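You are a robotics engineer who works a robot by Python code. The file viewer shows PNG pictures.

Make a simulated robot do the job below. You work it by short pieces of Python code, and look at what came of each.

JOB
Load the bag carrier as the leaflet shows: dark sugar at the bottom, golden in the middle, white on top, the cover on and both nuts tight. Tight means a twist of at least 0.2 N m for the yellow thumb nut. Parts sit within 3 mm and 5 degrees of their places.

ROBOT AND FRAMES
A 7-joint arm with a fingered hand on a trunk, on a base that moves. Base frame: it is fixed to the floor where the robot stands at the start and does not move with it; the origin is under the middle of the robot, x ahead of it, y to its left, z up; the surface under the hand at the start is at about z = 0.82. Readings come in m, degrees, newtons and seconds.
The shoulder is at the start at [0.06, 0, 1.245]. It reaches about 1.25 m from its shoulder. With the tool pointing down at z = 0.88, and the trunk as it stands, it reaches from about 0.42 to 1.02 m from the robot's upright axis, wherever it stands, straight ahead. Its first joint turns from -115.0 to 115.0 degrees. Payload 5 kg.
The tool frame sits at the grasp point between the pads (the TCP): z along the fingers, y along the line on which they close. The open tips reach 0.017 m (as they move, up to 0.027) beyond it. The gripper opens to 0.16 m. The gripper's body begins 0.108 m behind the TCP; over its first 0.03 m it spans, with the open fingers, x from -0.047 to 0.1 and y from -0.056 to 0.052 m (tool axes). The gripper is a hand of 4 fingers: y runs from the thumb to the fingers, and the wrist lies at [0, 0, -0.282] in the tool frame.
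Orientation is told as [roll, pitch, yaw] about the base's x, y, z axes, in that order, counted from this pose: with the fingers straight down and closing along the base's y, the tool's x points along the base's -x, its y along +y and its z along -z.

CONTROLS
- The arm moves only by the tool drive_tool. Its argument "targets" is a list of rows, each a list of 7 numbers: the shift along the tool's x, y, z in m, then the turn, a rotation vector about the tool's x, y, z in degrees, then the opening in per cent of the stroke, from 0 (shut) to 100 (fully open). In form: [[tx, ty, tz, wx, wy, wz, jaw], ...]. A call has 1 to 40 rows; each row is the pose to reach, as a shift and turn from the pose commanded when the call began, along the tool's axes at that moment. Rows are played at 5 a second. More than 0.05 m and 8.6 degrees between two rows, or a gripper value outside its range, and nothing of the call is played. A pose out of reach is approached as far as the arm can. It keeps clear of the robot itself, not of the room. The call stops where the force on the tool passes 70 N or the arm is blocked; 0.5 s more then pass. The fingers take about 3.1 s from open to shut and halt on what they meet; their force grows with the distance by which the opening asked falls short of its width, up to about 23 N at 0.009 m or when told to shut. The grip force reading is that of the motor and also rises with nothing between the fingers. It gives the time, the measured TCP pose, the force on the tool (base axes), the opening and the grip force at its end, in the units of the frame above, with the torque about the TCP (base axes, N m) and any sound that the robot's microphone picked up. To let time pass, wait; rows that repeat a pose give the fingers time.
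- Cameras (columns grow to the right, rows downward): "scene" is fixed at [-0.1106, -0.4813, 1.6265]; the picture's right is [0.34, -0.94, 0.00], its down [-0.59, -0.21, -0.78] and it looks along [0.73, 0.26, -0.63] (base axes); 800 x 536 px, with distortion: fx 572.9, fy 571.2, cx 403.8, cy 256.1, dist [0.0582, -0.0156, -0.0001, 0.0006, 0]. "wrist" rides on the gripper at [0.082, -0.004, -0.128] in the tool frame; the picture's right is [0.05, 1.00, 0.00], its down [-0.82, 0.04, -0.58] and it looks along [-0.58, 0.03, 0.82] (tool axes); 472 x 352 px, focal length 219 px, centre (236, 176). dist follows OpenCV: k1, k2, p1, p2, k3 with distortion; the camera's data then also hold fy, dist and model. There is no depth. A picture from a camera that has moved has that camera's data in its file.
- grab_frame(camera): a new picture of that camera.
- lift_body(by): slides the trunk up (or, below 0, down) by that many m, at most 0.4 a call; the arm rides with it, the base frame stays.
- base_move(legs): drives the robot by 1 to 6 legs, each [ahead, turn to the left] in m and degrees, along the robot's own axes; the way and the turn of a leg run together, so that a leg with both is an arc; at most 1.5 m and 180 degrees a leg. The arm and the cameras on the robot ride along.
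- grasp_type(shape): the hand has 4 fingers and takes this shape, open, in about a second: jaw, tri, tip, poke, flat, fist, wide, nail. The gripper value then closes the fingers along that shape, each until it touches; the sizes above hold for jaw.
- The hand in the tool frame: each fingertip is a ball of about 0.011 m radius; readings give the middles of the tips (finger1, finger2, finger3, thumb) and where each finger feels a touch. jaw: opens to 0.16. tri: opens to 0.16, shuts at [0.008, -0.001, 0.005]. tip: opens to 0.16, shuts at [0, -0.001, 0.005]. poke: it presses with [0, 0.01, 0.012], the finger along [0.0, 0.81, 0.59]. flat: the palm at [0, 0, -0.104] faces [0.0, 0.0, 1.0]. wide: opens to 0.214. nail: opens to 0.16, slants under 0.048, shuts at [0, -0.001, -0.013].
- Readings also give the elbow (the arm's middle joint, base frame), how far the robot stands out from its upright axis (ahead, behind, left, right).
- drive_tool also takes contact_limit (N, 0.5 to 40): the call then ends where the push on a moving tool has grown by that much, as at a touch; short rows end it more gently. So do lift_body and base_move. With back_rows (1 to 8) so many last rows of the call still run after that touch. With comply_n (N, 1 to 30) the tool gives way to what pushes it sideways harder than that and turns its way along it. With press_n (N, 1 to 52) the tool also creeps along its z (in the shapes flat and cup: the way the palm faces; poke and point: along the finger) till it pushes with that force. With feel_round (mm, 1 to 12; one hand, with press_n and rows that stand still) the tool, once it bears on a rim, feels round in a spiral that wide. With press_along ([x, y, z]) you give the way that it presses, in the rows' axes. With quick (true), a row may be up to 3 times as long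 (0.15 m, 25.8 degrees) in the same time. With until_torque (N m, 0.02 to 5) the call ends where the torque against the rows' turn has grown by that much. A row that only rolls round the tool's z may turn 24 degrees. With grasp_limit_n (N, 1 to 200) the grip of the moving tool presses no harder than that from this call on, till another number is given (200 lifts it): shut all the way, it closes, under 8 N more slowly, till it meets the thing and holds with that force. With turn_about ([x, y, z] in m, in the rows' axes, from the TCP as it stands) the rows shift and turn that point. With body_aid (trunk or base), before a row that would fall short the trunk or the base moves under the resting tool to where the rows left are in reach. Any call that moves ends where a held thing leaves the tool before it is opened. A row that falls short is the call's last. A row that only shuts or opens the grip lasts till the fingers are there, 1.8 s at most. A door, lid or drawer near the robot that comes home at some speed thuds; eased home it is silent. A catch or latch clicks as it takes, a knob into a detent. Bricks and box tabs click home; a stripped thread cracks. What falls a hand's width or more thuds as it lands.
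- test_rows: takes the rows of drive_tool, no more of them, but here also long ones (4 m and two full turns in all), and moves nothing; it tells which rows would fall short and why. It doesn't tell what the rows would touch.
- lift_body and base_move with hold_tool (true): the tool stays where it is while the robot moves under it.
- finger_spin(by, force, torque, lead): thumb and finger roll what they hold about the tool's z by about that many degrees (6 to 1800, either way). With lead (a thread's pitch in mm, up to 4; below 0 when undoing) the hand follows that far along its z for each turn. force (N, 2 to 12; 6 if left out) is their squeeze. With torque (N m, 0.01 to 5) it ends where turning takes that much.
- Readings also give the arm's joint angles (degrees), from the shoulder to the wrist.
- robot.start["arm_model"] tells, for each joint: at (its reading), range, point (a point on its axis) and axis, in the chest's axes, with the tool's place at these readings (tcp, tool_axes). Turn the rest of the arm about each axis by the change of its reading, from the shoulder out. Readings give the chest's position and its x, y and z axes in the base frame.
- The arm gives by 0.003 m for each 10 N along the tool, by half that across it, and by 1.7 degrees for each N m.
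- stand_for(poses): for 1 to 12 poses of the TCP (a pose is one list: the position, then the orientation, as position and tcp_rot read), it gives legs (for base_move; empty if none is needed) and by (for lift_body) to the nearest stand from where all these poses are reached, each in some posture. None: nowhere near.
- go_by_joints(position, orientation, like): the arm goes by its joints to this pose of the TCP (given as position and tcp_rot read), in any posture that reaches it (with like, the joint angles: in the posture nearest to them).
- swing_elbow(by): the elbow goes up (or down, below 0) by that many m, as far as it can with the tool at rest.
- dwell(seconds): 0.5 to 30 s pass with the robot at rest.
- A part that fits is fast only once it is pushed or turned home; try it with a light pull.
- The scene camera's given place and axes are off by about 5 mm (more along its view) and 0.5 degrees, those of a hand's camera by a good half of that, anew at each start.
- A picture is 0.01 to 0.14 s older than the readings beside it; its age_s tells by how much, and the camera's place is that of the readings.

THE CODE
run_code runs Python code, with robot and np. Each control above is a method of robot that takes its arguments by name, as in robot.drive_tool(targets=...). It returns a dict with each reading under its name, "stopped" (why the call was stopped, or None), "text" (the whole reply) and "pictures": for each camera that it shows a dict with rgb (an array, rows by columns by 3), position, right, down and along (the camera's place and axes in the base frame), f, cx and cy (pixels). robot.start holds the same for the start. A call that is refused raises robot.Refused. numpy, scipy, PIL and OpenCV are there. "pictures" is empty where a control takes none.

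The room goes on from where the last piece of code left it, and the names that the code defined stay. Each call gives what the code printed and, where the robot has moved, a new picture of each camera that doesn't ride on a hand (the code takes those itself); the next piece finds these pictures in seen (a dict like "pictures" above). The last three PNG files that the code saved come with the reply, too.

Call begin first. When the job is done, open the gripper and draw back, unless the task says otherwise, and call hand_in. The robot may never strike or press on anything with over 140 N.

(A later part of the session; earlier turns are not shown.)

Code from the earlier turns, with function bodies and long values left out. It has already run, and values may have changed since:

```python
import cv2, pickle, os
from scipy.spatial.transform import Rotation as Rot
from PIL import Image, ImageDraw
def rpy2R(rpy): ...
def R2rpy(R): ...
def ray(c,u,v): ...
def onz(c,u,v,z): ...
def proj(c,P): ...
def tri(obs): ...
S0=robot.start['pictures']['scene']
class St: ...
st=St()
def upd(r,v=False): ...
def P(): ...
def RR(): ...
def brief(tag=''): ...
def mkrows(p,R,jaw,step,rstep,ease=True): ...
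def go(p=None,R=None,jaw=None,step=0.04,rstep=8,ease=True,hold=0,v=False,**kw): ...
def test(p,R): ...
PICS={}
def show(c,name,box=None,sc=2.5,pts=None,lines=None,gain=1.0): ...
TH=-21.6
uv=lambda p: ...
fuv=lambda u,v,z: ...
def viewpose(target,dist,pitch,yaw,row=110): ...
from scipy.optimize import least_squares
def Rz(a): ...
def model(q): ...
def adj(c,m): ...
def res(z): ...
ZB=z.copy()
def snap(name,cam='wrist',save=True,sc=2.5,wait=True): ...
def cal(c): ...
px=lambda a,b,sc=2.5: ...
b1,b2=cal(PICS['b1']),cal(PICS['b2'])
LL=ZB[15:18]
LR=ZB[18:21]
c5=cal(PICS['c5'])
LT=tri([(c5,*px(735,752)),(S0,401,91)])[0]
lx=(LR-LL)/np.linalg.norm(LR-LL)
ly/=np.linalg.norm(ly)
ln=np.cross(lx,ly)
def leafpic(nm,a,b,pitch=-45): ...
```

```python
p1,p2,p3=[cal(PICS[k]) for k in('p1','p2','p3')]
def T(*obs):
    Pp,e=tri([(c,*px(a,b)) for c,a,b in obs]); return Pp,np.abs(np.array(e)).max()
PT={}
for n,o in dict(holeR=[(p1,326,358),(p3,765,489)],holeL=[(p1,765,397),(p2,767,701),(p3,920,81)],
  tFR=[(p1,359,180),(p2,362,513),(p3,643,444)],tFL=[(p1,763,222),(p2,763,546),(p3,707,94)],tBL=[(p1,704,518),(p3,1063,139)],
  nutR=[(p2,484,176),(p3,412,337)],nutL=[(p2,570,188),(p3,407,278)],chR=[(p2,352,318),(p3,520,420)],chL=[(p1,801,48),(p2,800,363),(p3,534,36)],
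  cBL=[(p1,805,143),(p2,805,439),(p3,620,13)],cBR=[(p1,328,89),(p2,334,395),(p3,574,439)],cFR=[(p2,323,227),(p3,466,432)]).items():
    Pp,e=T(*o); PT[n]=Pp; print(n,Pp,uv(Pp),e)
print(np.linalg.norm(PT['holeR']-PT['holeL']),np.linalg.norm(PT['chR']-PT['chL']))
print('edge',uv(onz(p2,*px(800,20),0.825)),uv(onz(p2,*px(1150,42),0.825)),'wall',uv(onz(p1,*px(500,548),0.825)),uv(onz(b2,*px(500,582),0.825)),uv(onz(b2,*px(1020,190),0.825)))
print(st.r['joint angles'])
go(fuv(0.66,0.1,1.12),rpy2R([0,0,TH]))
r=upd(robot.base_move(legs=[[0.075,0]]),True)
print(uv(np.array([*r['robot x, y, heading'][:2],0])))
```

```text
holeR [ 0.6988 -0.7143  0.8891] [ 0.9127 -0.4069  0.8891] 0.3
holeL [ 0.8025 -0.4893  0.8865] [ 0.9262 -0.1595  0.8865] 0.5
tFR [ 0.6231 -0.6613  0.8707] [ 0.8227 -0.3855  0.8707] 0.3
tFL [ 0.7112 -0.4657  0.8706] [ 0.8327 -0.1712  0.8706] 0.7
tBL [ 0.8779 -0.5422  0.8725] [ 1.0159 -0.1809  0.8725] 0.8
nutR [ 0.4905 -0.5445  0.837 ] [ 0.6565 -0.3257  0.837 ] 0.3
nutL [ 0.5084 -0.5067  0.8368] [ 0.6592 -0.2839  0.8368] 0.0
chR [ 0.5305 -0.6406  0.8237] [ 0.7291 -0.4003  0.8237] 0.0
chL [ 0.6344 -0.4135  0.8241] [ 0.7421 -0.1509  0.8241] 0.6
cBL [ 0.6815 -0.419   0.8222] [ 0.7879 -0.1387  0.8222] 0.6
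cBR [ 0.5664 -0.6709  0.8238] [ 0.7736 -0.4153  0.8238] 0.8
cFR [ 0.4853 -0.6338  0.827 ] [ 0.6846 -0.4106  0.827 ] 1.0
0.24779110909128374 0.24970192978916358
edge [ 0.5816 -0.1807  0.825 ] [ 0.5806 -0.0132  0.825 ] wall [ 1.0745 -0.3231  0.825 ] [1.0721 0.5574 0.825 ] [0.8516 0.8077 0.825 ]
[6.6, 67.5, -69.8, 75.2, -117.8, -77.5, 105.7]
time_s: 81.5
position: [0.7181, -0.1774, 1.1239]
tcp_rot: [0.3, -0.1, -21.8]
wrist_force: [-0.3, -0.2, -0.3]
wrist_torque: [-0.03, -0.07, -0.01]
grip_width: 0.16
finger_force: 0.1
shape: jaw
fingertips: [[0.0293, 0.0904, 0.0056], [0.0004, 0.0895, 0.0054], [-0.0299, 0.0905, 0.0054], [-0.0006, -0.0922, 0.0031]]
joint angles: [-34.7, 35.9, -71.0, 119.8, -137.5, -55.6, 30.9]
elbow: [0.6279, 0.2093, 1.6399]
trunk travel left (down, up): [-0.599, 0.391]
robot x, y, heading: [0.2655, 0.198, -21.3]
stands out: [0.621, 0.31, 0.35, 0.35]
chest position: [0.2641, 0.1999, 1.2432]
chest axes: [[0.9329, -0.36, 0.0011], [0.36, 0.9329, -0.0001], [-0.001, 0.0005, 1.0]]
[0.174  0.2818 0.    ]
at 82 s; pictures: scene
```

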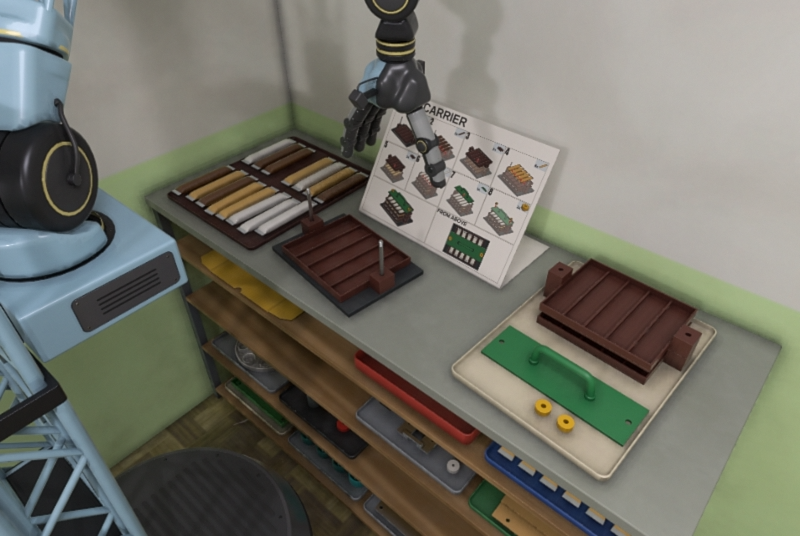

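```python
p=fuv(0.70,0.0,1.14)
go(p,rpy2R([0,0,TH]))
r=upd(robot.go_by_joints(position=list(p),orientation=[0,0,TH],like=[45,20,20,112,-10,49,-55]),True)
def grip(j,n=1,v=False,**kw):
    st.jaw=j
    return upd(robot.drive_tool(targets=[[0,0,0,0,0,0,float(j)]]*n,**kw),v)
```

```text
time_s: 94.5
position: [0.6514, -0.2573, 1.1398]
tcp_rot: [0.1, 0.3, -21.7]
wrist_force: [0.5, -0.3, 0.6]
wrist_torque: [0.02, 0.02, 0.01]
grip_width: 0.16
finger_force: 0.1
shape: jaw
fingertips: [[0.0293, 0.0904, 0.0056], [0.0004, 0.0895, 0.0054], [-0.0299, 0.0905, 0.0054], [-0.0006, -0.0922, 0.0031]]
joint angles: [78.0, 26.4, 56.7, 117.2, -28.4, 51.5, -94.9]
elbow: [0.3161, -0.0697, 1.6811]
trunk travel left (down, up): [-0.599, 0.391]
robot x, y, heading: [0.2656, 0.1979, -21.3]
stands out: [0.582, 0.31, 0.35, 0.396]
chest position: [0.2648, 0.1987, 1.2442]
chest axes: [[0.9329, -0.3602, 0.0], [0.3602, 0.9329, 0.0001], [0.0, -0.0001, 1.0]]
at 95 s; pictures: scene
```

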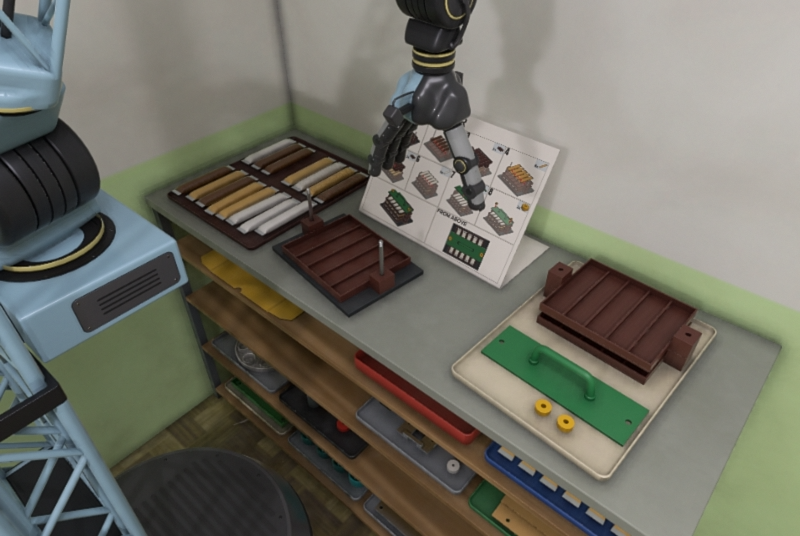

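```python
go(fuv(0.66,0.0,1.0),rpy2R([0,0,TH]))
ims=[];ims2=[]
def tips(): return np.array(st.r['fingertips'])
for sh in ['jaw','tri','tip','nail']:
    upd(robot.grasp_type(shape=sh))
    for j in [40,30,25,20,15,10,0]:
        grip(j,1); 
        if j==40: grip(j,1)
        print(sh,j,st.r['grip_width'],st.r['fingertips'])
        if j==20:
            c=snap('x',save=False); ims.append(c['rgb'])
            s=snap('xs',cam='scene',save=False,wait=False); ims2.append(np.array(Image.fromarray(s['rgb']).crop((340,120,500,320)).resize((480,600),Image.BICUBIC)))
Image.fromarray(np.vstack([np.hstack(ims[:2]),np.hstack(ims[2:])])).resize((1416,1056),Image.BICUBIC).save('w.png')
Image.fromarray(np.hstack(ims2)).save('s1.png')
```

```text
jaw 40 0.0636 [[0.03, 0.0418, 0.006], [-0.0002, 0.0426, 0.0064], [-0.0301, 0.0414, 0.0057], [0.0004, -0.0459, 0.0036]]
jaw 30 0.0455 [[0.0304, 0.0342, 0.0067], [-0.0003, 0.0342, 0.0058], [-0.0298, 0.0334, 0.0064], [0.0001, -0.0357, 0.0041]]
jaw 25 0.0404 [[0.0298, 0.03, 0.0056], [0.0001, 0.0295, 0.0071], [-0.0292, 0.0299, 0.0055], [0.0004, -0.0305, 0.0029]]
jaw 20 0.0314 [[0.0299, 0.0259, 0.0062], [0.0001, 0.0255, 0.006], [-0.0298, 0.0262, 0.0055], [-0.0002, -0.0257, 0.0025]]
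jaw 15 0.0237 [[0.0305, 0.0213, 0.0063], [-0.0003, 0.0211, 0.0057], [-0.0306, 0.0206, 0.0067], [-0.0002, -0.0204, 0.0036]]
jaw 10 0.0154 [[0.0301, 0.0179, 0.0057], [-0.0001, 0.0179, 0.0066], [-0.0297, 0.0192, 0.0061], [0.0004, -0.0184, 0.0037]]
jaw 0 0.0 [[0.0302, 0.0009, 0.0029], [0.0, 0.0108, 0.007], [-0.031, 0.0009, 0.0026], [0.0004, -0.0052, 0.0035]]
tri 40 0.0631 [[0.0304, 0.0422, 0.0072], [-0.0004, 0.0421, 0.0055], [-0.0295, 0.123, -0.013], [0.0004, -0.0438, 0.004]]
tri 30 0.0484 [[0.0299, 0.0338, 0.0058], [-0.0001, 0.0334, 0.006], [-0.0301, 0.1179, -0.0095], [0.0004, -0.0359, 0.004]]
tri 25 0.0383 [[0.0301, 0.0301, 0.0066], [-0.0003, 0.0297, 0.0057], [-0.0302, 0.1236, -0.0146], [0.0005, -0.032, 0.0046]]
tri 20 0.0319 [[0.0302, 0.0257, 0.0059], [-0.0001, 0.0258, 0.0054], [-0.0299, 0.1198, -0.0109], [0.0003, -0.0271, 0.0031]]
tri 15 0.0231 [[0.0298, 0.0207, 0.0056], [-0.0003, 0.0206, 0.0059], [-0.0304, 0.1215, -0.0133], [0.0006, -0.0218, 0.0026]]
tri 10 0.0148 [[0.0297, 0.0179, 0.0073], [0.0004, 0.0191, 0.0067], [-0.0298, 0.1236, -0.0141], [0.0004, -0.0203, 0.0037]]
tri 0 0.0002 [[0.03, 0.0029, 0.0046], [0.0002, 0.0093, 0.0063], [-0.0296, 0.1225, -0.0129], [-0.0001, -0.0098, 0.0037]]
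tip 40 0.0641 [[0.03, 0.1227, -0.0127], [-0.0001, 0.0417, 0.0062], [-0.0302, 0.1233, -0.0133], [0.0003, -0.0448, 0.0038]]
tip 30 0.0466 [[0.0302, 0.1234, -0.0139], [-0.0003, 0.0346, 0.0056], [-0.0303, 0.1247, -0.014], [0.0001, -0.0359, 0.0038]]
tip 25 0.0376 [[0.0301, 0.1249, -0.0155], [0.0001, 0.0277, 0.006], [-0.03, 0.1201, -0.0108], [0.0002, -0.0318, 0.004]]
tip 20 0.0325 [[0.0307, 0.121, -0.0116], [0.0001, 0.0268, 0.006], [-0.0295, 0.1235, -0.0129], [0.0, -0.028, 0.0034]]
tip 15 0.0241 [[0.0298, 0.1246, -0.0142], [-0.0002, 0.0208, 0.0062], [-0.0295, 0.1235, -0.0129], [-0.0003, -0.0241, 0.0043]]
tip 10 0.0159 [[0.0296, 0.1214, -0.0123], [0.0003, 0.0142, 0.0048], [-0.03, 0.1229, -0.0138], [0.0, -0.019, 0.003]]
tip 0 0.0001 [[0.0301, 0.1198, -0.0109], [-0.0003, 0.008, 0.0063], [-0.0299, 0.122, -0.0121], [0.0, -0.01, 0.0044]]
nail 40 0.0632 [[0.03, 0.1238, -0.0156], [-0.0002, 0.0418, -0.0002], [-0.0299, 0.125, -0.0151], [0.0003, -0.0439, -0.0021]]
nail 30 0.0486 [[0.0298, 0.1246, -0.0156], [-0.0002, 0.0343, -0.0121], [-0.0299, 0.125, -0.0151], [-0.0001, -0.0388, -0.0116]]
nail 25 0.0398 [[0.0298, 0.1246, -0.0156], [-0.0001, 0.0304, -0.0126], [-0.0298, 0.1197, -0.0099], [-0.0003, -0.0323, -0.0147]]
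nail 20 0.0312 [[0.0308, 0.1241, -0.0153], [-0.0003, 0.0258, -0.0129], [-0.0297, 0.1214, -0.0116], [0.0006, -0.0285, -0.0135]]
nail 15 0.0232 [[0.0302, 0.12, -0.0119], [0.0006, 0.0214, -0.0125], [-0.0292, 0.1231, -0.0144], [-0.0007, -0.0254, -0.0139]]
nail 10 0.0159 [[0.0301, 0.1189, -0.0096], [-0.0001, 0.0186, -0.0121], [-0.0299, 0.1251, -0.0142], [-0.0002, -0.0206, -0.0142]]
nail 0 0.0 [[0.0301, 0.1189, -0.0096], [0.0, 0.0068, -0.0107], [-0.0303, 0.1228, -0.0137], [-0.0004, -0.0117, -0.0139]]
at 141 s; pictures: scene, w.png, s1.png
```

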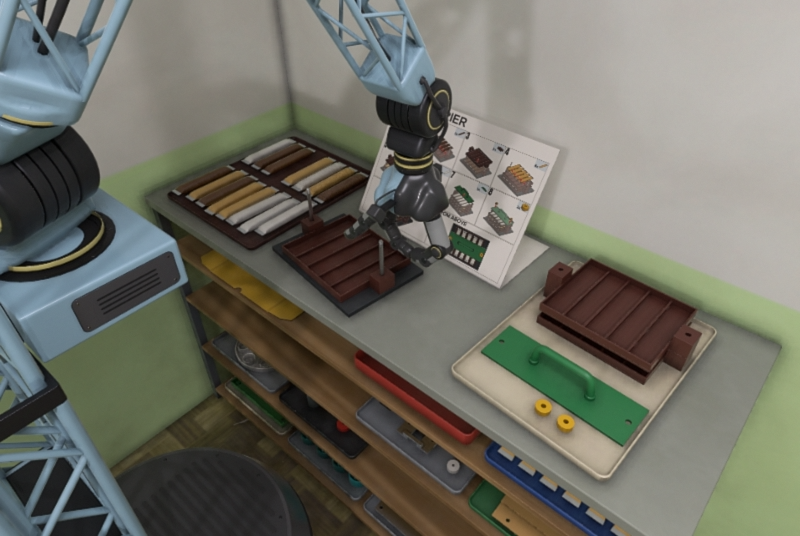

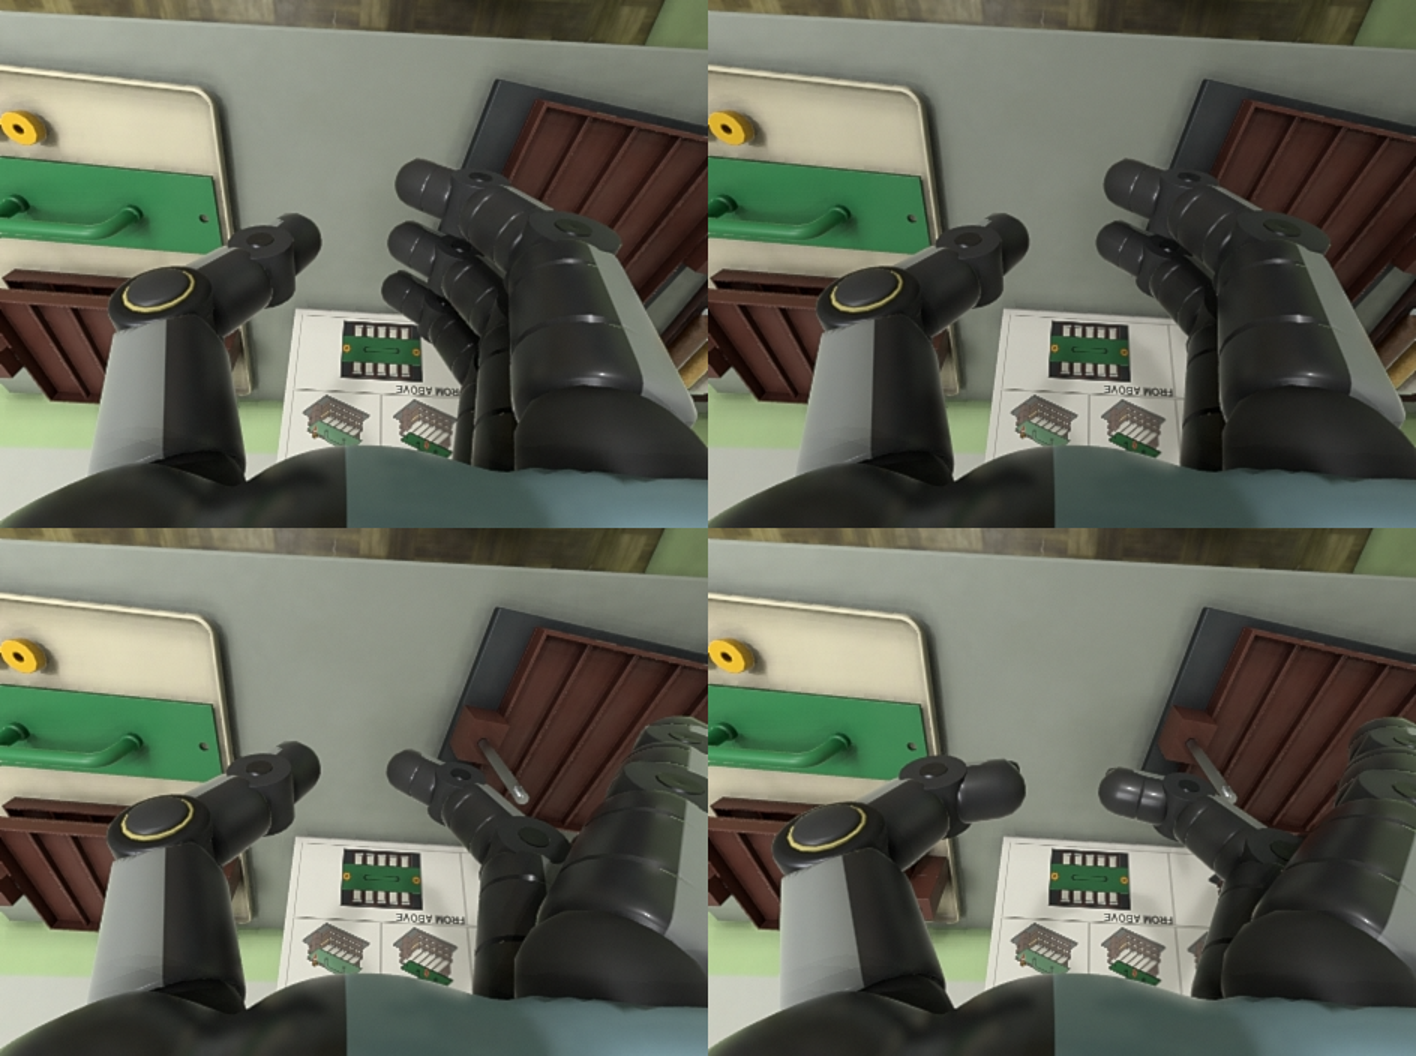

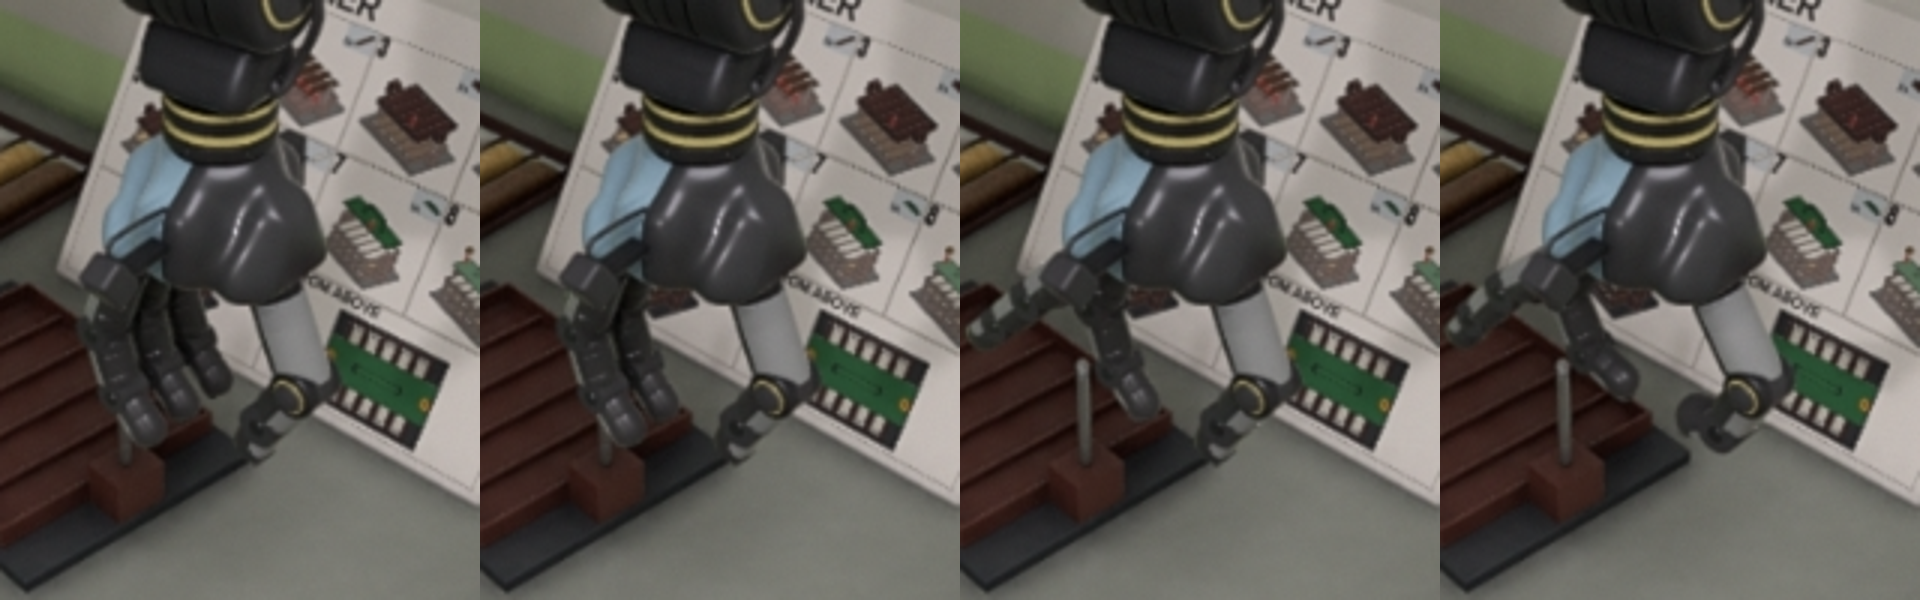

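```python
upd(robot.grasp_type(shape='jaw'))
grip(25,2)
go(fuv(0.68,-0.02,0.87),rpy2R([0,0,TH])); upd(robot.dwell(seconds=0.5)); brief()
def touch(dz,lim=3,step=0.002,v=False,**kw):
    n=int(np.ceil(abs(dz)/step)); Rc=RR(); d=Rc.T@np.array([0,0,-dz])
    rows=[[*map(float,d*(i+1)/n),0,0,0,float(st.jaw)] for i in range(n)]
    r=robot.drive_tool(targets=rows,contact_limit=lim,**kw); st.r=r
    if v: print(r['text'])
    return r
touch(0.04,3,0.0015,v=True)
upd(robot.dwell(seconds=1),True)
print((tips()@RR().T+P()))
```

```text
t 146.7 p [0.6246, -0.2696, 0.8708] rot [0.2, -0.4, -21.7] F [-0.2, 0.6, 0.6] T [0.01, -0.02, 0.02] w 0.0403 ff 0.1
time_s: 151.7
position: [0.6246, -0.2699, 0.8379]
tcp_rot: [0.1, -0.4, -21.7]
wrist_force: [-0.8, 0.1, 0.5]
wrist_torque: [0.0, 0.03, -0.01]
grip_width: 0.0406
finger_force: 0.0
shape: jaw
fingertips: [[0.0302, 0.0301, 0.0064], [0.0002, 0.0303, 0.0062], [-0.0304, 0.031, 0.006], [0.0002, -0.033, 0.0041]]
touch: [-, -, -, [0.0084, -0.0369, 0.0196]]
joint angles: [57.9, 50.3, 27.1, 120.5, -59.9, 23.5, -71.5]
elbow: [0.4179, -0.2201, 1.5296]
joints allow a turn about the tool's z of: [360.0, -110.0]
trunk travel left (down, up): [-0.599, 0.391]
robot x, y, heading: [0.2656, 0.1979, -21.3]
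stands out: [0.565, 0.31, 0.35, 0.421]
chest position: [0.2649, 0.1987, 1.2445]
chest axes: [[0.9329, -0.3602, -0.0001], [0.3602, 0.9329, 0.0001], [0.0001, -0.0001, 1.0]]
stopped in row 23: the force on the tool changed by as much as was asked; the commanded pose now lies on the row's line, as far along as the tool got
time_s: 152.7
position: [0.6247, -0.27, 0.838]
tcp_rot: [0.0, -0.4, -21.7]
wrist_force: [0.3, -0.1, 0.7]
mean force: [-0.12, 0.11, 1.02]
wrist_torque: [0.02, 0.01, 0.03]
grip_width: 0.0407
finger_force: 0.0
shape: jaw
fingertips: [[0.0302, 0.0301, 0.0064], [0.0002, 0.0303, 0.0062], [-0.0304, 0.031, 0.006], [0.0002, -0.033, 0.0041]]
touch: [[0.0374, 0.0289, 0.0179], -, [-0.0234, 0.0303, 0.0186], -]
joint angles: [57.8, 50.3, 27.0, 120.5, -60.0, 23.5, -71.4]
elbow: [0.4179, -0.2201, 1.5296]
trunk travel left (down, up): [-0.599, 0.391]
robot x, y, heading: [0.2656, 0.1979, -21.3]
stands out: [0.566, 0.31, 0.35, 0.421]
chest position: [0.2649, 0.1986, 1.2445]
chest axes: [[0.9329, -0.3602, -0.0001], [0.3602, 0.9329, 0.0001], [0.0, -0.0002, 1.0]]
[[ 0.6078 -0.2309  0.8314]
 [ 0.6358 -0.2418  0.8318]
 [ 0.6644 -0.2525  0.8322]
 [ 0.6123 -0.3006  0.8339]]
at 153 s; pictures: scene
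```

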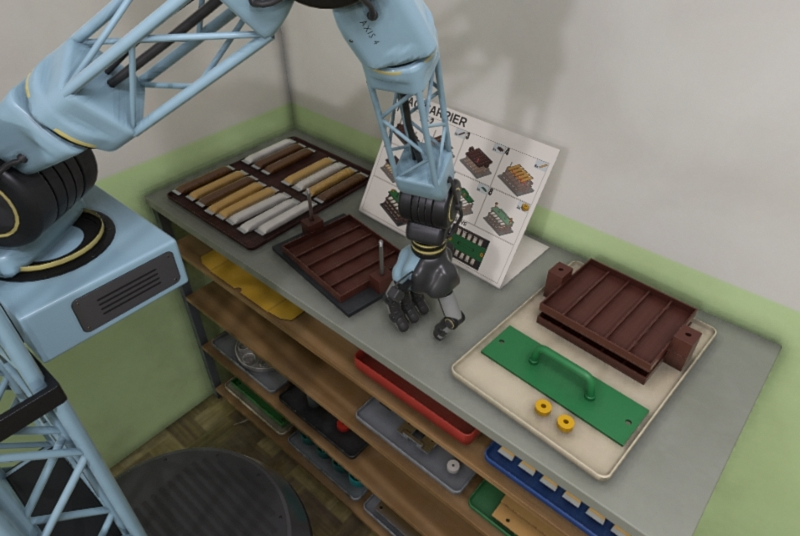

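```python
go(fuv(0.68,-0.02,1.02),rpy2R([0,0,TH]),jaw=100)
def res2(z): return np.r_[res(z),(z[17]-0.8215)/0.0007,(z[20]-0.8215)/0.0007]
sol=least_squares(res2,ZB,x_scale='jac',loss='soft_l1');z=sol.x
cov=np.linalg.inv(sol.jac.T@sol.jac); sd=np.sqrt(np.diag(cov))
print({n:round(a,4) for n,a in zip('x y ya bx by bz rx ry rz sy sz gx gi go gz'.split(),z)})
print(z[15:21]);print('mount',z[21:27],sd[21:27]); print(np.sqrt(np.mean(res(z)**2)))
ZB=z.copy(); MNT=z[21:27].copy()
go(fuv(0.68,0.45,1.05),rpy2R([0,0,TH])); print(uv(st.r['elbow']))
p,R=viewpose(fuv(0.70,0.58,0.83),0.22,-20,TH,90); print(uv(p))
go(p,R); snap('b3'); print(uv(st.r['elbow']),st.r['joint angles'])
```

```text
{'x': np.float64(0.7584), 'y': np.float64(-0.044), 'ya': np.float64(-29.5769), 'bx': np.float64(0.0983), 'by': np.float64(0.1403), 'bz': np.float64(0.8296), 'rx': np.float64(0.0917), 'ry': np.float64(0.1071), 'rz': np.float64(0.8486), 'sy': np.float64(0.1231), 'sz': np.float64(0.9484), 'gx': np.float64(0.0195), 'gi': np.float64(0.1071), 'go': np.float64(0.1386), 'gz': np.float64(0.8642)}
[ 0.948   0.0057  0.8218  0.7801 -0.3775  0.8215]
mount [ 0.0004 -0.0001  0.0008  0.1748 -0.0399  0.1296] [0.0008 0.0011 0.0026 0.1125 0.1598 0.2487]
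0.9280378735709561
[0.4823 0.2169 1.6705]
[0.6984 0.581  0.9205]
[0.5959 0.3466 1.5863] [-5.6, 43.0, 38.0, 130.9, -99.9, 35.9, 37.9]
at 161 s; pictures: scene, b3.png
```

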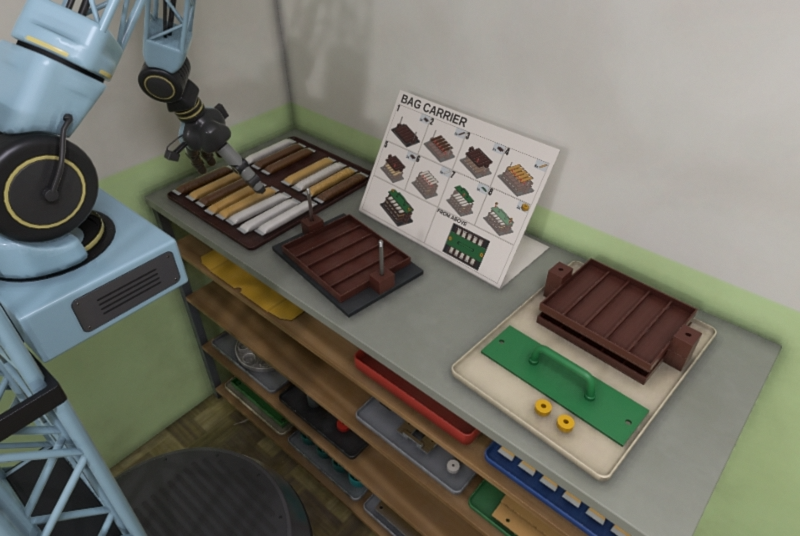

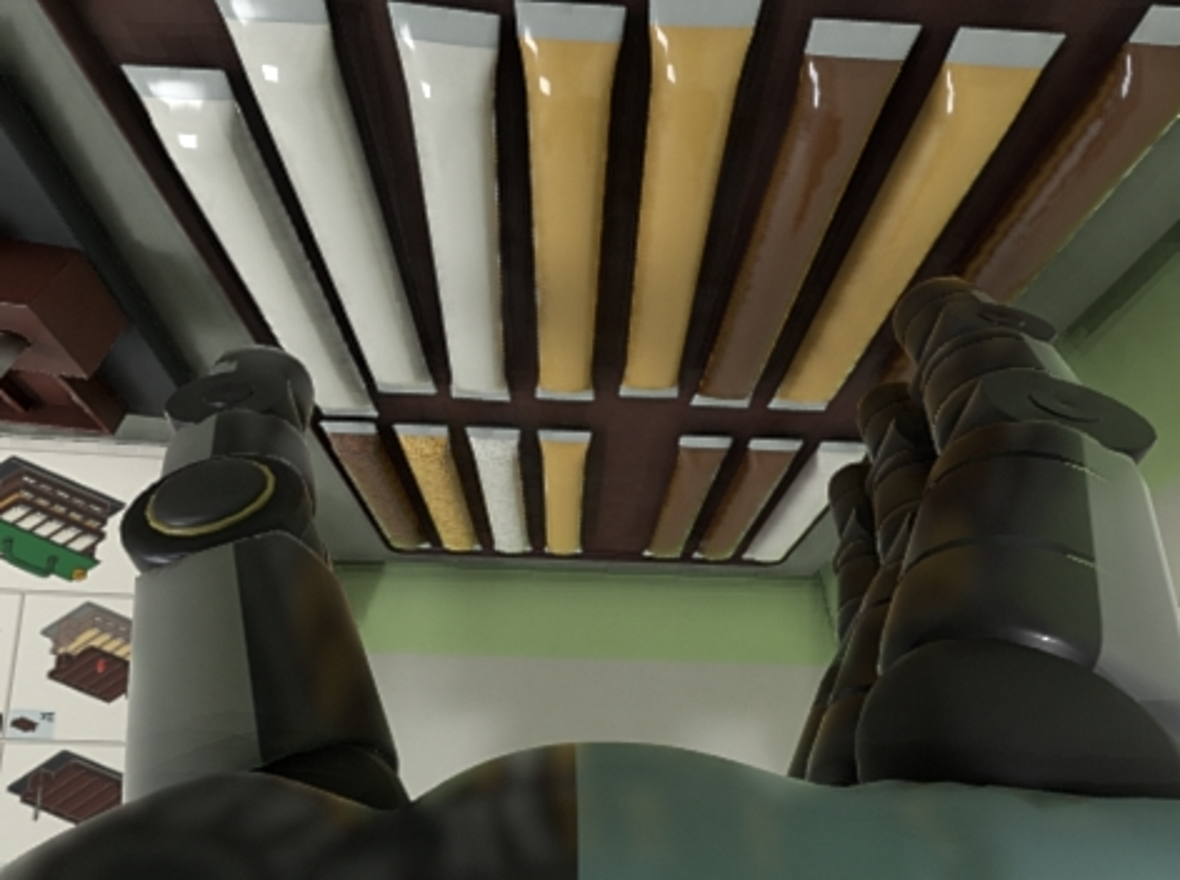

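```python
b1,b2,b3=[cal(PICS[k]) for k in('b1','b2','b3')]
for o in [[(b1,688,72),(b3,812,18)],[(b1,756,76),(b3,921,25)],[(b1,505,61),(b3,515,2)],[(b1,237,101),(b3,121,66)],[(b1,846,82),(b3,1064,35)],[(b1,503,433),(b2,501,38),(b3,536,398)],[(b1,654,491),(b2,680,123),(b3,680,435)],[(b2,499,469),(b3,545,556)]]:
    Pp,e=T(*o); print(uv(Pp),e)
def ortho(c,org,yaw,z,xr,yr,s=4000,gain=1.0):
    # picture: up = +x of frame, left = +y of frame
    xs=np.arange(xr[1],xr[0],-1/s); ys=np.arange(yr[1],yr[0],-1/s)
    X,Y=np.meshgrid(xs,ys,indexing='ij'); W=np.stack([X,Y,0*X],-1).reshape(-1,3)@Rz(yaw).T+[org[0],org[1],z]
    q=proj(c,W).reshape(*X.shape,2).astype(np.float32)
    im=cv2.remap(c['rgb'],q[...,0],q[...,1],cv2.INTER_CUBIC)
    if gain!=1: im=(255*(im/255.)**(1/gain)).astype(np.uint8)
    return im
def gridim(im,xr,yr,s,step=0.02):
    im=Image.fromarray(im); d=ImageDraw.Draw(im,'RGBA')
    for x in np.arange(np.ceil(xr[0]/step)*step,xr[1],step):
        r=(xr[1]-x)*s; d.line([0,r,im.width,r],fill=(0,255,255,70)); d.text((2,r),'%.0f'%(x*1000),fill=(0,255,255))
    for y in np.arange(np.ceil(yr[0]/step)*step,yr[1],step):
        r=(yr[1]-y)*s; d.line([r,0,r,im.height],fill=(0,255,255,70)); d.text((r+2,2),'%.0f'%(y*1000),fill=(0,255,255))
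    return im
ends=dict(
F1=(b1,(237,101),(308,104),b2,(232,80),(303,83)),
F2=(b1,(317,50),(388,55),b1,(344,428),(403,430)),
F3=(b1,(426,62),(495,70),b1,(417,433),(476,438)),
F4=(b1,(505,61),(573,65),b1,(503,433),(561,436)),
F5=(b1,(586,55),(655,56),b1,(585,428),(644,429)),
F6=(b1,(688,72),(756,76),b1,(658,440),(716,442)),
F7=(b1,(779,79),(846,82),b1,(736,443),(792,446)),
F8=(b1,(887,66),(953,70),b2,(885,40),(953,44)),
B1=(b2,(224,97),(294,101),None,None,(324,463)),
B2=(b2,(317,103),(386,107),b2,(344,464),(403,467)),
B3=(b2,(409,107),(477,112),b2,(422,467),(480,470)),
B4=(b2,(501,113),(567,116),b2,(499,469),(558,473)),
B6=(b2,(680,123),(745,126),b2,(653,474),(710,478)),
B7=(b2,(768,127),(833,131),b2,(728,478),(785,481)),
B8=(b2,(856,132),(920,136),None,(804,481),None))
BAG={}
for k,(ca,a1,a2,cb,e1,e2) in ends.items():
    zz=0.8285
    A=[onz(ca,*px(*a),zz) for a in(a1,a2)]; w=A[1]-A[0]
    if cb is None:
        Bm=onz(ca,*px(*e2),zz)-w/2 if e1 is None else onz(ca,*px(*e1),zz)+w/2
    else: Bm=np.mean([onz(cb,*px(*a),zz) for a in(e1,e2)],0)
    Am=np.mean(A,0); d=Bm-Am; BAG[k]=((Am+Bm)/2,np.degrees(np.arctan2(d[1],d[0])))
    print(k,uv(BAG[k][0]),round(BAG[k][1],1),'L',round(np.linalg.norm(d),4),'W',round(np.linalg.norm(w),4))
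xr,yr=(0.58,1.05),(0.40,0.80)
a=ortho(b1,(0,0),TH,0.829,xr,yr,2200,1.3);b=ortho(b2,(0,0),TH,0.829,xr,yr,2200,1.3); k=int((1.05-0.82)*2200); a[:k]=b[:k]
gridim(a,xr,yr,2200).save('o.png')
```

```text
[0.6319 0.6378 0.8347] 0.5
[0.6319 0.6677 0.8349] 0.4
[0.6325 0.5581 0.8351] 0.4
[0.6542 0.4414 0.8343] 0.7
[0.632  0.7077 0.8349] 0.3
[0.8017 0.5578 0.8311] 1.3
[0.8308 0.6393 0.83  ] 1.2
[0.9988 0.5587 0.8366] 0.2
F1 [0.7381 0.4536 0.8285] -21.5 L 0.1717 W 0.0313
F2 [0.7161 0.49   0.8285] -21.7 L 0.1708 W 0.0308
F3 [0.7183 0.5325 0.8285] -24.8 L 0.1704 W 0.0304
F4 [0.7155 0.5722 0.8285] -21.4 L 0.1706 W 0.0301
F5 [0.7104 0.6118 0.8285] -19.0 L 0.1705 W 0.0306
F6 [0.7153 0.6542 0.8285] -21.3 L 0.1708 W 0.0307
F7 [0.7154 0.6955 0.8285] -21.3 L 0.1707 W 0.0305
F8 [0.7081 0.7432 0.8285] -21.3 L 0.1713 W 0.0303
B1 [0.9165 0.4492 0.8285] -21.6 L 0.1708 W 0.031
B2 [0.9169 0.4906 0.8285] -21.5 L 0.1708 W 0.0309
B3 [0.9168 0.5316 0.8285] -21.5 L 0.1711 W 0.0307
B4 [0.9166 0.5729 0.8285] -21.5 L 0.1708 W 0.03
B6 [0.9164 0.6551 0.8285] -21.3 L 0.1703 W 0.0301
B7 [0.9164 0.696  0.8285] -21.3 L 0.1708 W 0.0304
B8 [0.9164 0.737  0.8285] -21.3 L 0.1706 W 0.0302
at 161 s; pictures: o.png
```

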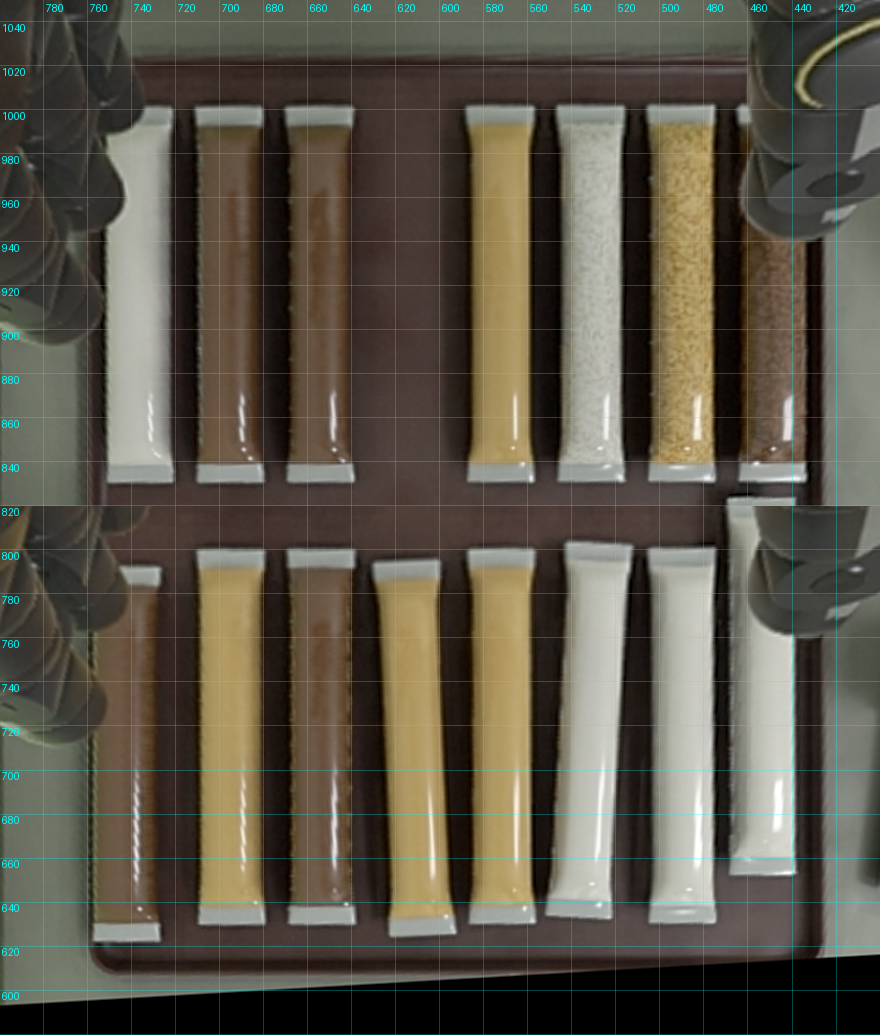

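```python
c=PICS['c4']
WC=dict(position=np.array([0.0815,-0.0043,-0.1275]),right=np.array([0.0526,0.9986,0.0012]),down=np.array([-0.8155,0.0435,-0.5772]),along=np.array([-0.5765,0.0295,0.8166]),f=219.1,cx=236.,cy=176.)
WCc=adj(WC,MNT)
def onx(a,b,x,sc=1.5):
    r=ray(WCc,*px(a,b,sc)); return WCc['position']+r*(x-WCc['position'][0])/r[0]
print('thumb tip',onx(298,238,0),'j1',onx(262,240,0.013),'j2',onx(160,288,0.016),'j2 outer',onx(110,295,0.014), onx(90,470,0.01))
print('f tip',onx(418,183,0.03),'j1',onx(482,177,0.042),'j2',onx(578,230,0.043),'outer',onx(622,240,0.042),onx(697,415,0.04))
print(proj(WCc,[[0,-0.0257,0.0025],[0.03,0.0259,0.006],[0,0.0255,0.006]])*1.5)
cs=[cal(PICS[k]) for k in('c1','c2','c4','c5')]
ims=[]
for c in cs[:3]:
    xr,yr=(-0.11,0.11),(-0.15,0.15)
    ims.append(np.array(gridim(ortho(c,ZB[:2],ZB[2],0.8486,xr,yr,2200,1.5),xr,yr,2200)))
Image.fromarray(np.hstack(ims)).save('o.png')
show(PICS['c5'],'w',box=(110,15,340,160),sc=5,gain=1.6)
```

```text
thumb tip [ 0.     -0.0267  0.0088] j1 [ 0.013  -0.0368 -0.0156] j2 [ 0.016  -0.0588 -0.0504] j2 outer [ 0.014  -0.0732 -0.0521] [ 0.01   -0.0512 -0.0978]
f tip [0.03   0.0261 0.009 ] j1 [ 0.042   0.0433 -0.014 ] j2 [ 0.043   0.0553 -0.053 ] outer [ 0.042   0.0657 -0.0554] [ 0.04    0.0462 -0.1013]
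[[298.0737 244.8438]
 [418.3959 185.3496]
 [407.278  245.6028]]
at 161 s; pictures: o.png, w.png
```

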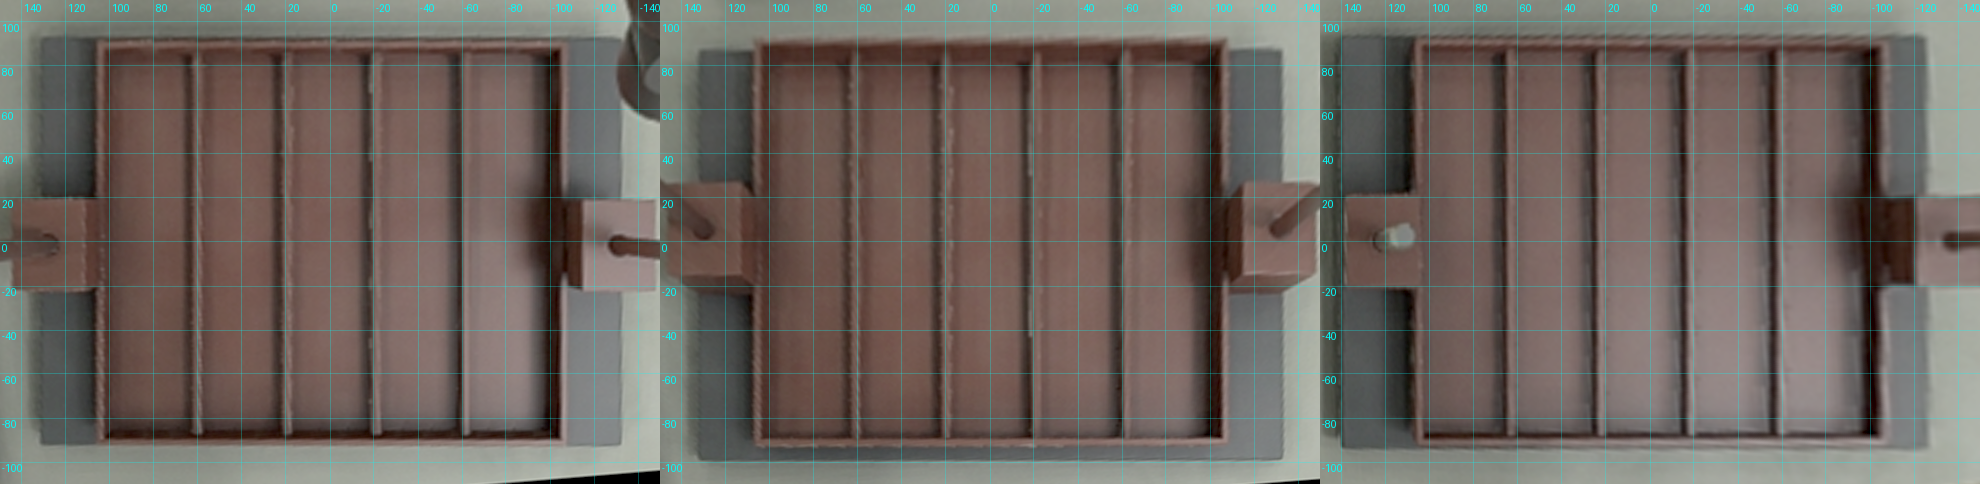

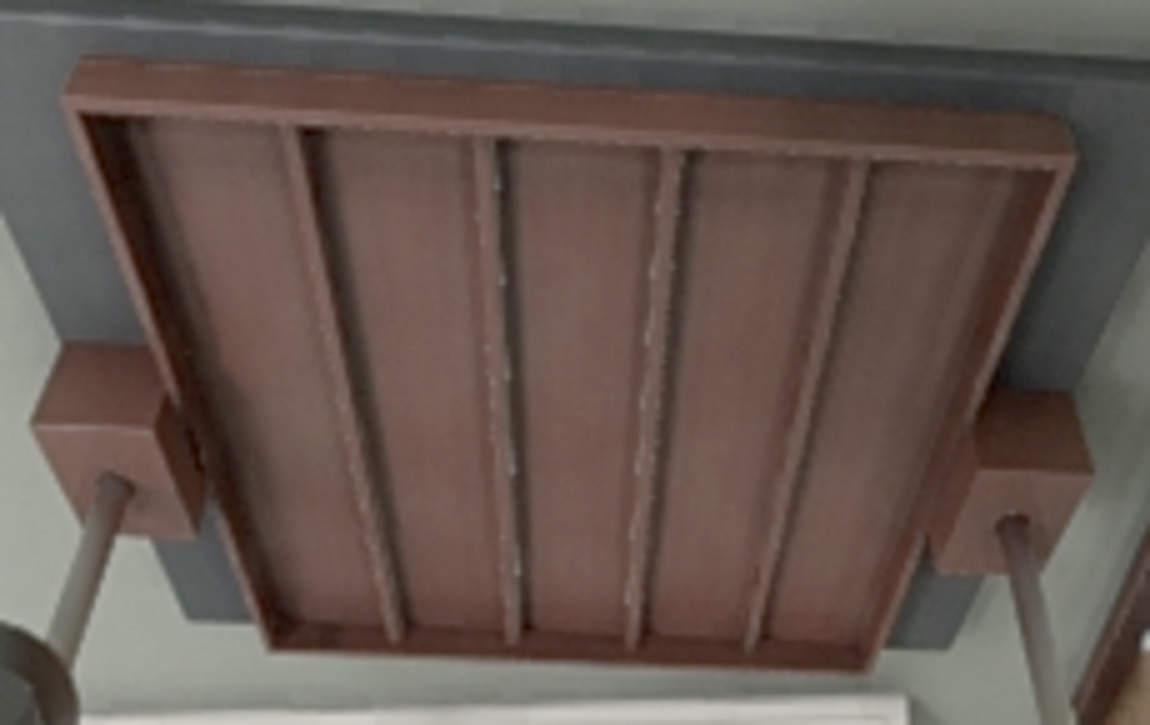

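```python
def Ryaw(a): return rpy2R([0,0,a])
def dirs(a): return Rz(a)[:,0],Rz(a)[:,1]
def fine(p,R,tol=0.0008,n=2,**kw):
    go(p,R,**kw); upd(robot.dwell(seconds=0.5))
    for i in range(n):
        e=np.linalg.norm(P()-p); a=np.degrees(Rot.from_matrix(RR().T@R).magnitude())
        if e<tol and a<0.45: break
        go(p,R); upd(robot.dwell(seconds=0.5))
go(fuv(0.72,0.60,0.98),Ryaw(TH),jaw=20)
b,ya=BAG['B6']; ex,ey=dirs(ya)
p=b-ey*0.0055; p[2]=0.875
go(p+[0,0,0.05],Ryaw(ya)); fine(p,Ryaw(ya)); brief(); print(uv(st.r['elbow']),st.r['joint angles'],st.r['fingertips'])
def bagline(b,ya,z=0.83,hw=0.015):
    ex,ey=dirs(ya); b=np.array([b[0],b[1],z]); return [b+ex*0.085*s+ey*hw*t for s,t in((1,1),(1,-1),(-1,-1),(-1,1),(1,1))]
c=snap('w',save=False); show(cal(c),'w',lines=[bagline(*BAG[k]) for k in('B6','B7','B4')])
```

```text
t 168.5 p [1.091, 0.2661, 0.8749] rot [-0.2, 0.2, -21.7] F [0.0, 0.3, -0.5] T [0.0, 0.0, 0.02] w 0.0324 ff 0.1
[0.7071 0.3173 1.4043] [0.0, 68.4, 47.1, 82.0, -56.3, 55.1, -27.0] [[0.0298, 0.0259, 0.0059], [-0.0001, 0.0263, 0.0055], [-0.0298, 0.0266, 0.0061], [0.0001, -0.029, 0.0038]]
at 169 s; pictures: scene, w.png
```

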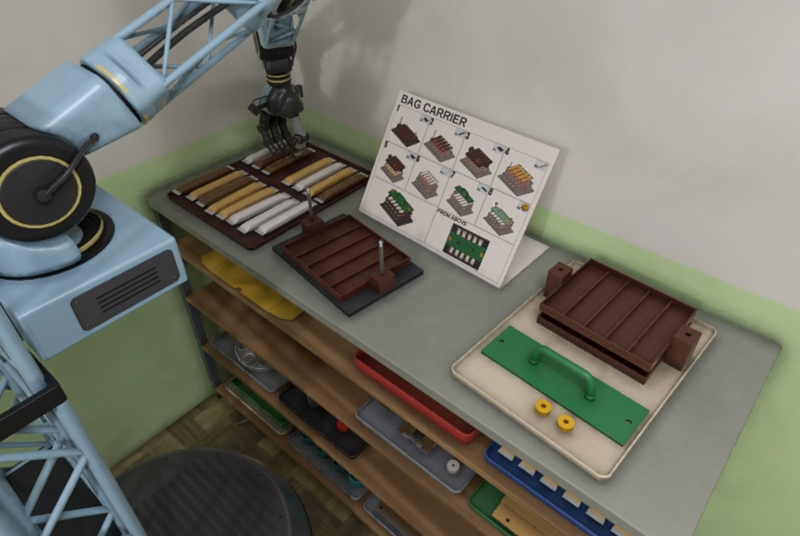

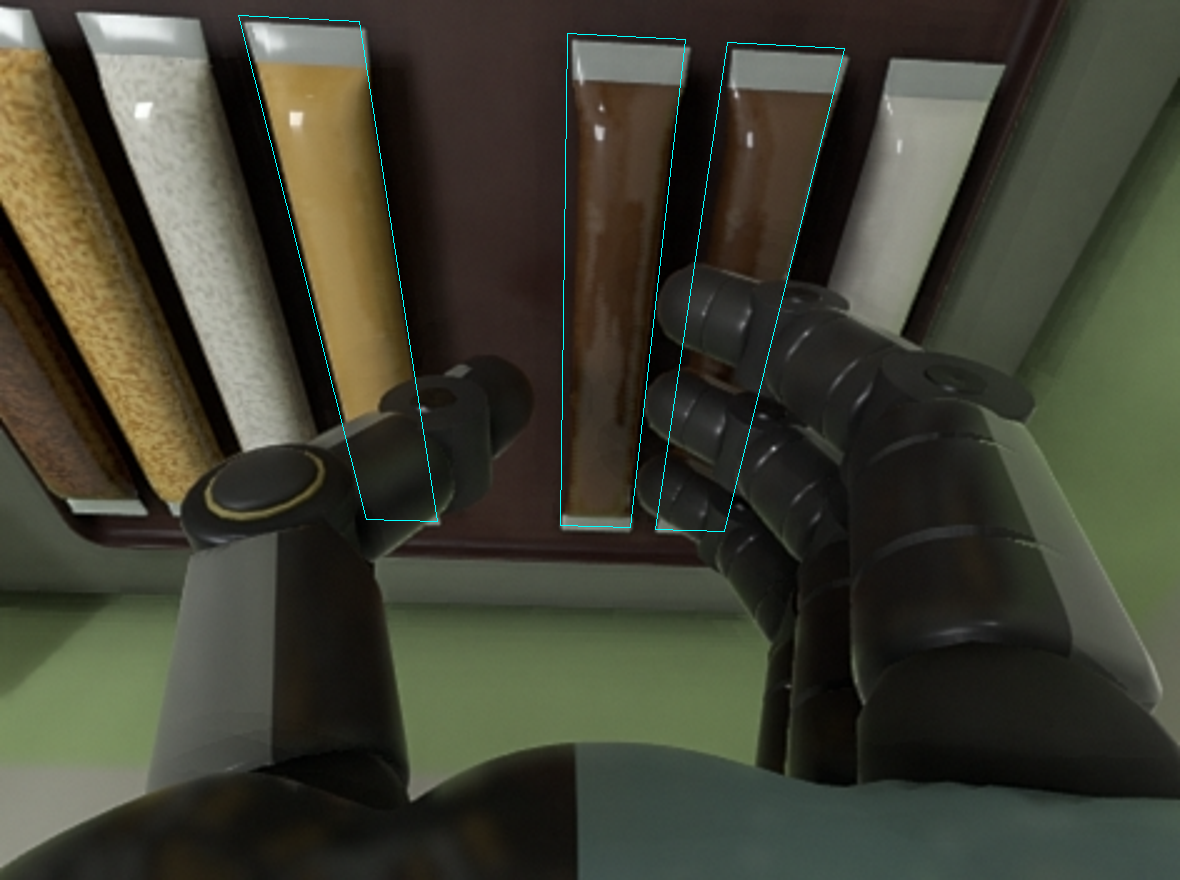

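```python
go(P()-[0,0,0.012])
r=touch(0.026,3,0.0015); print(r['stopped']); brief(); print(r.get('touch'),r['fingertips'])
c=snap('w',save=False); brief(); print(st.r['mean force'],st.r.get('touch')); show(cal(c),'w',lines=[bagline(*BAG[k]) for k in('B6','B7','B4')])
```

```text
stopped in row 16: the force on the tool changed by as much as was asked; the commanded pose now lies on the row's line, as far along as the tool got
 t 173.3 p [1.0915, 0.2653, 0.8443] rot [-0.1, 0.2, -21.7] F [-0.5, 0.7, 1.1] T [-0.02, -0.03, -0.02] w 0.0313 ff 0.0
[None, None, [-0.0302, 0.0512, -0.0011], None] [[0.0298, 0.0259, 0.0059], [-0.0001, 0.0263, 0.0055], [-0.0296, 0.0269, 0.0072], [0.0001, -0.029, 0.0038]]
 t 173.8 p [1.0915, 0.2653, 0.8442] rot [-0.1, 0.2, -21.7] F [0.0, 0.1, 0.5] T [0.06, 0.05, -0.04] w 0.0322 ff 0.0
[0.17, -0.14, 0.21] None
at 174 s; pictures: scene, w.png
```

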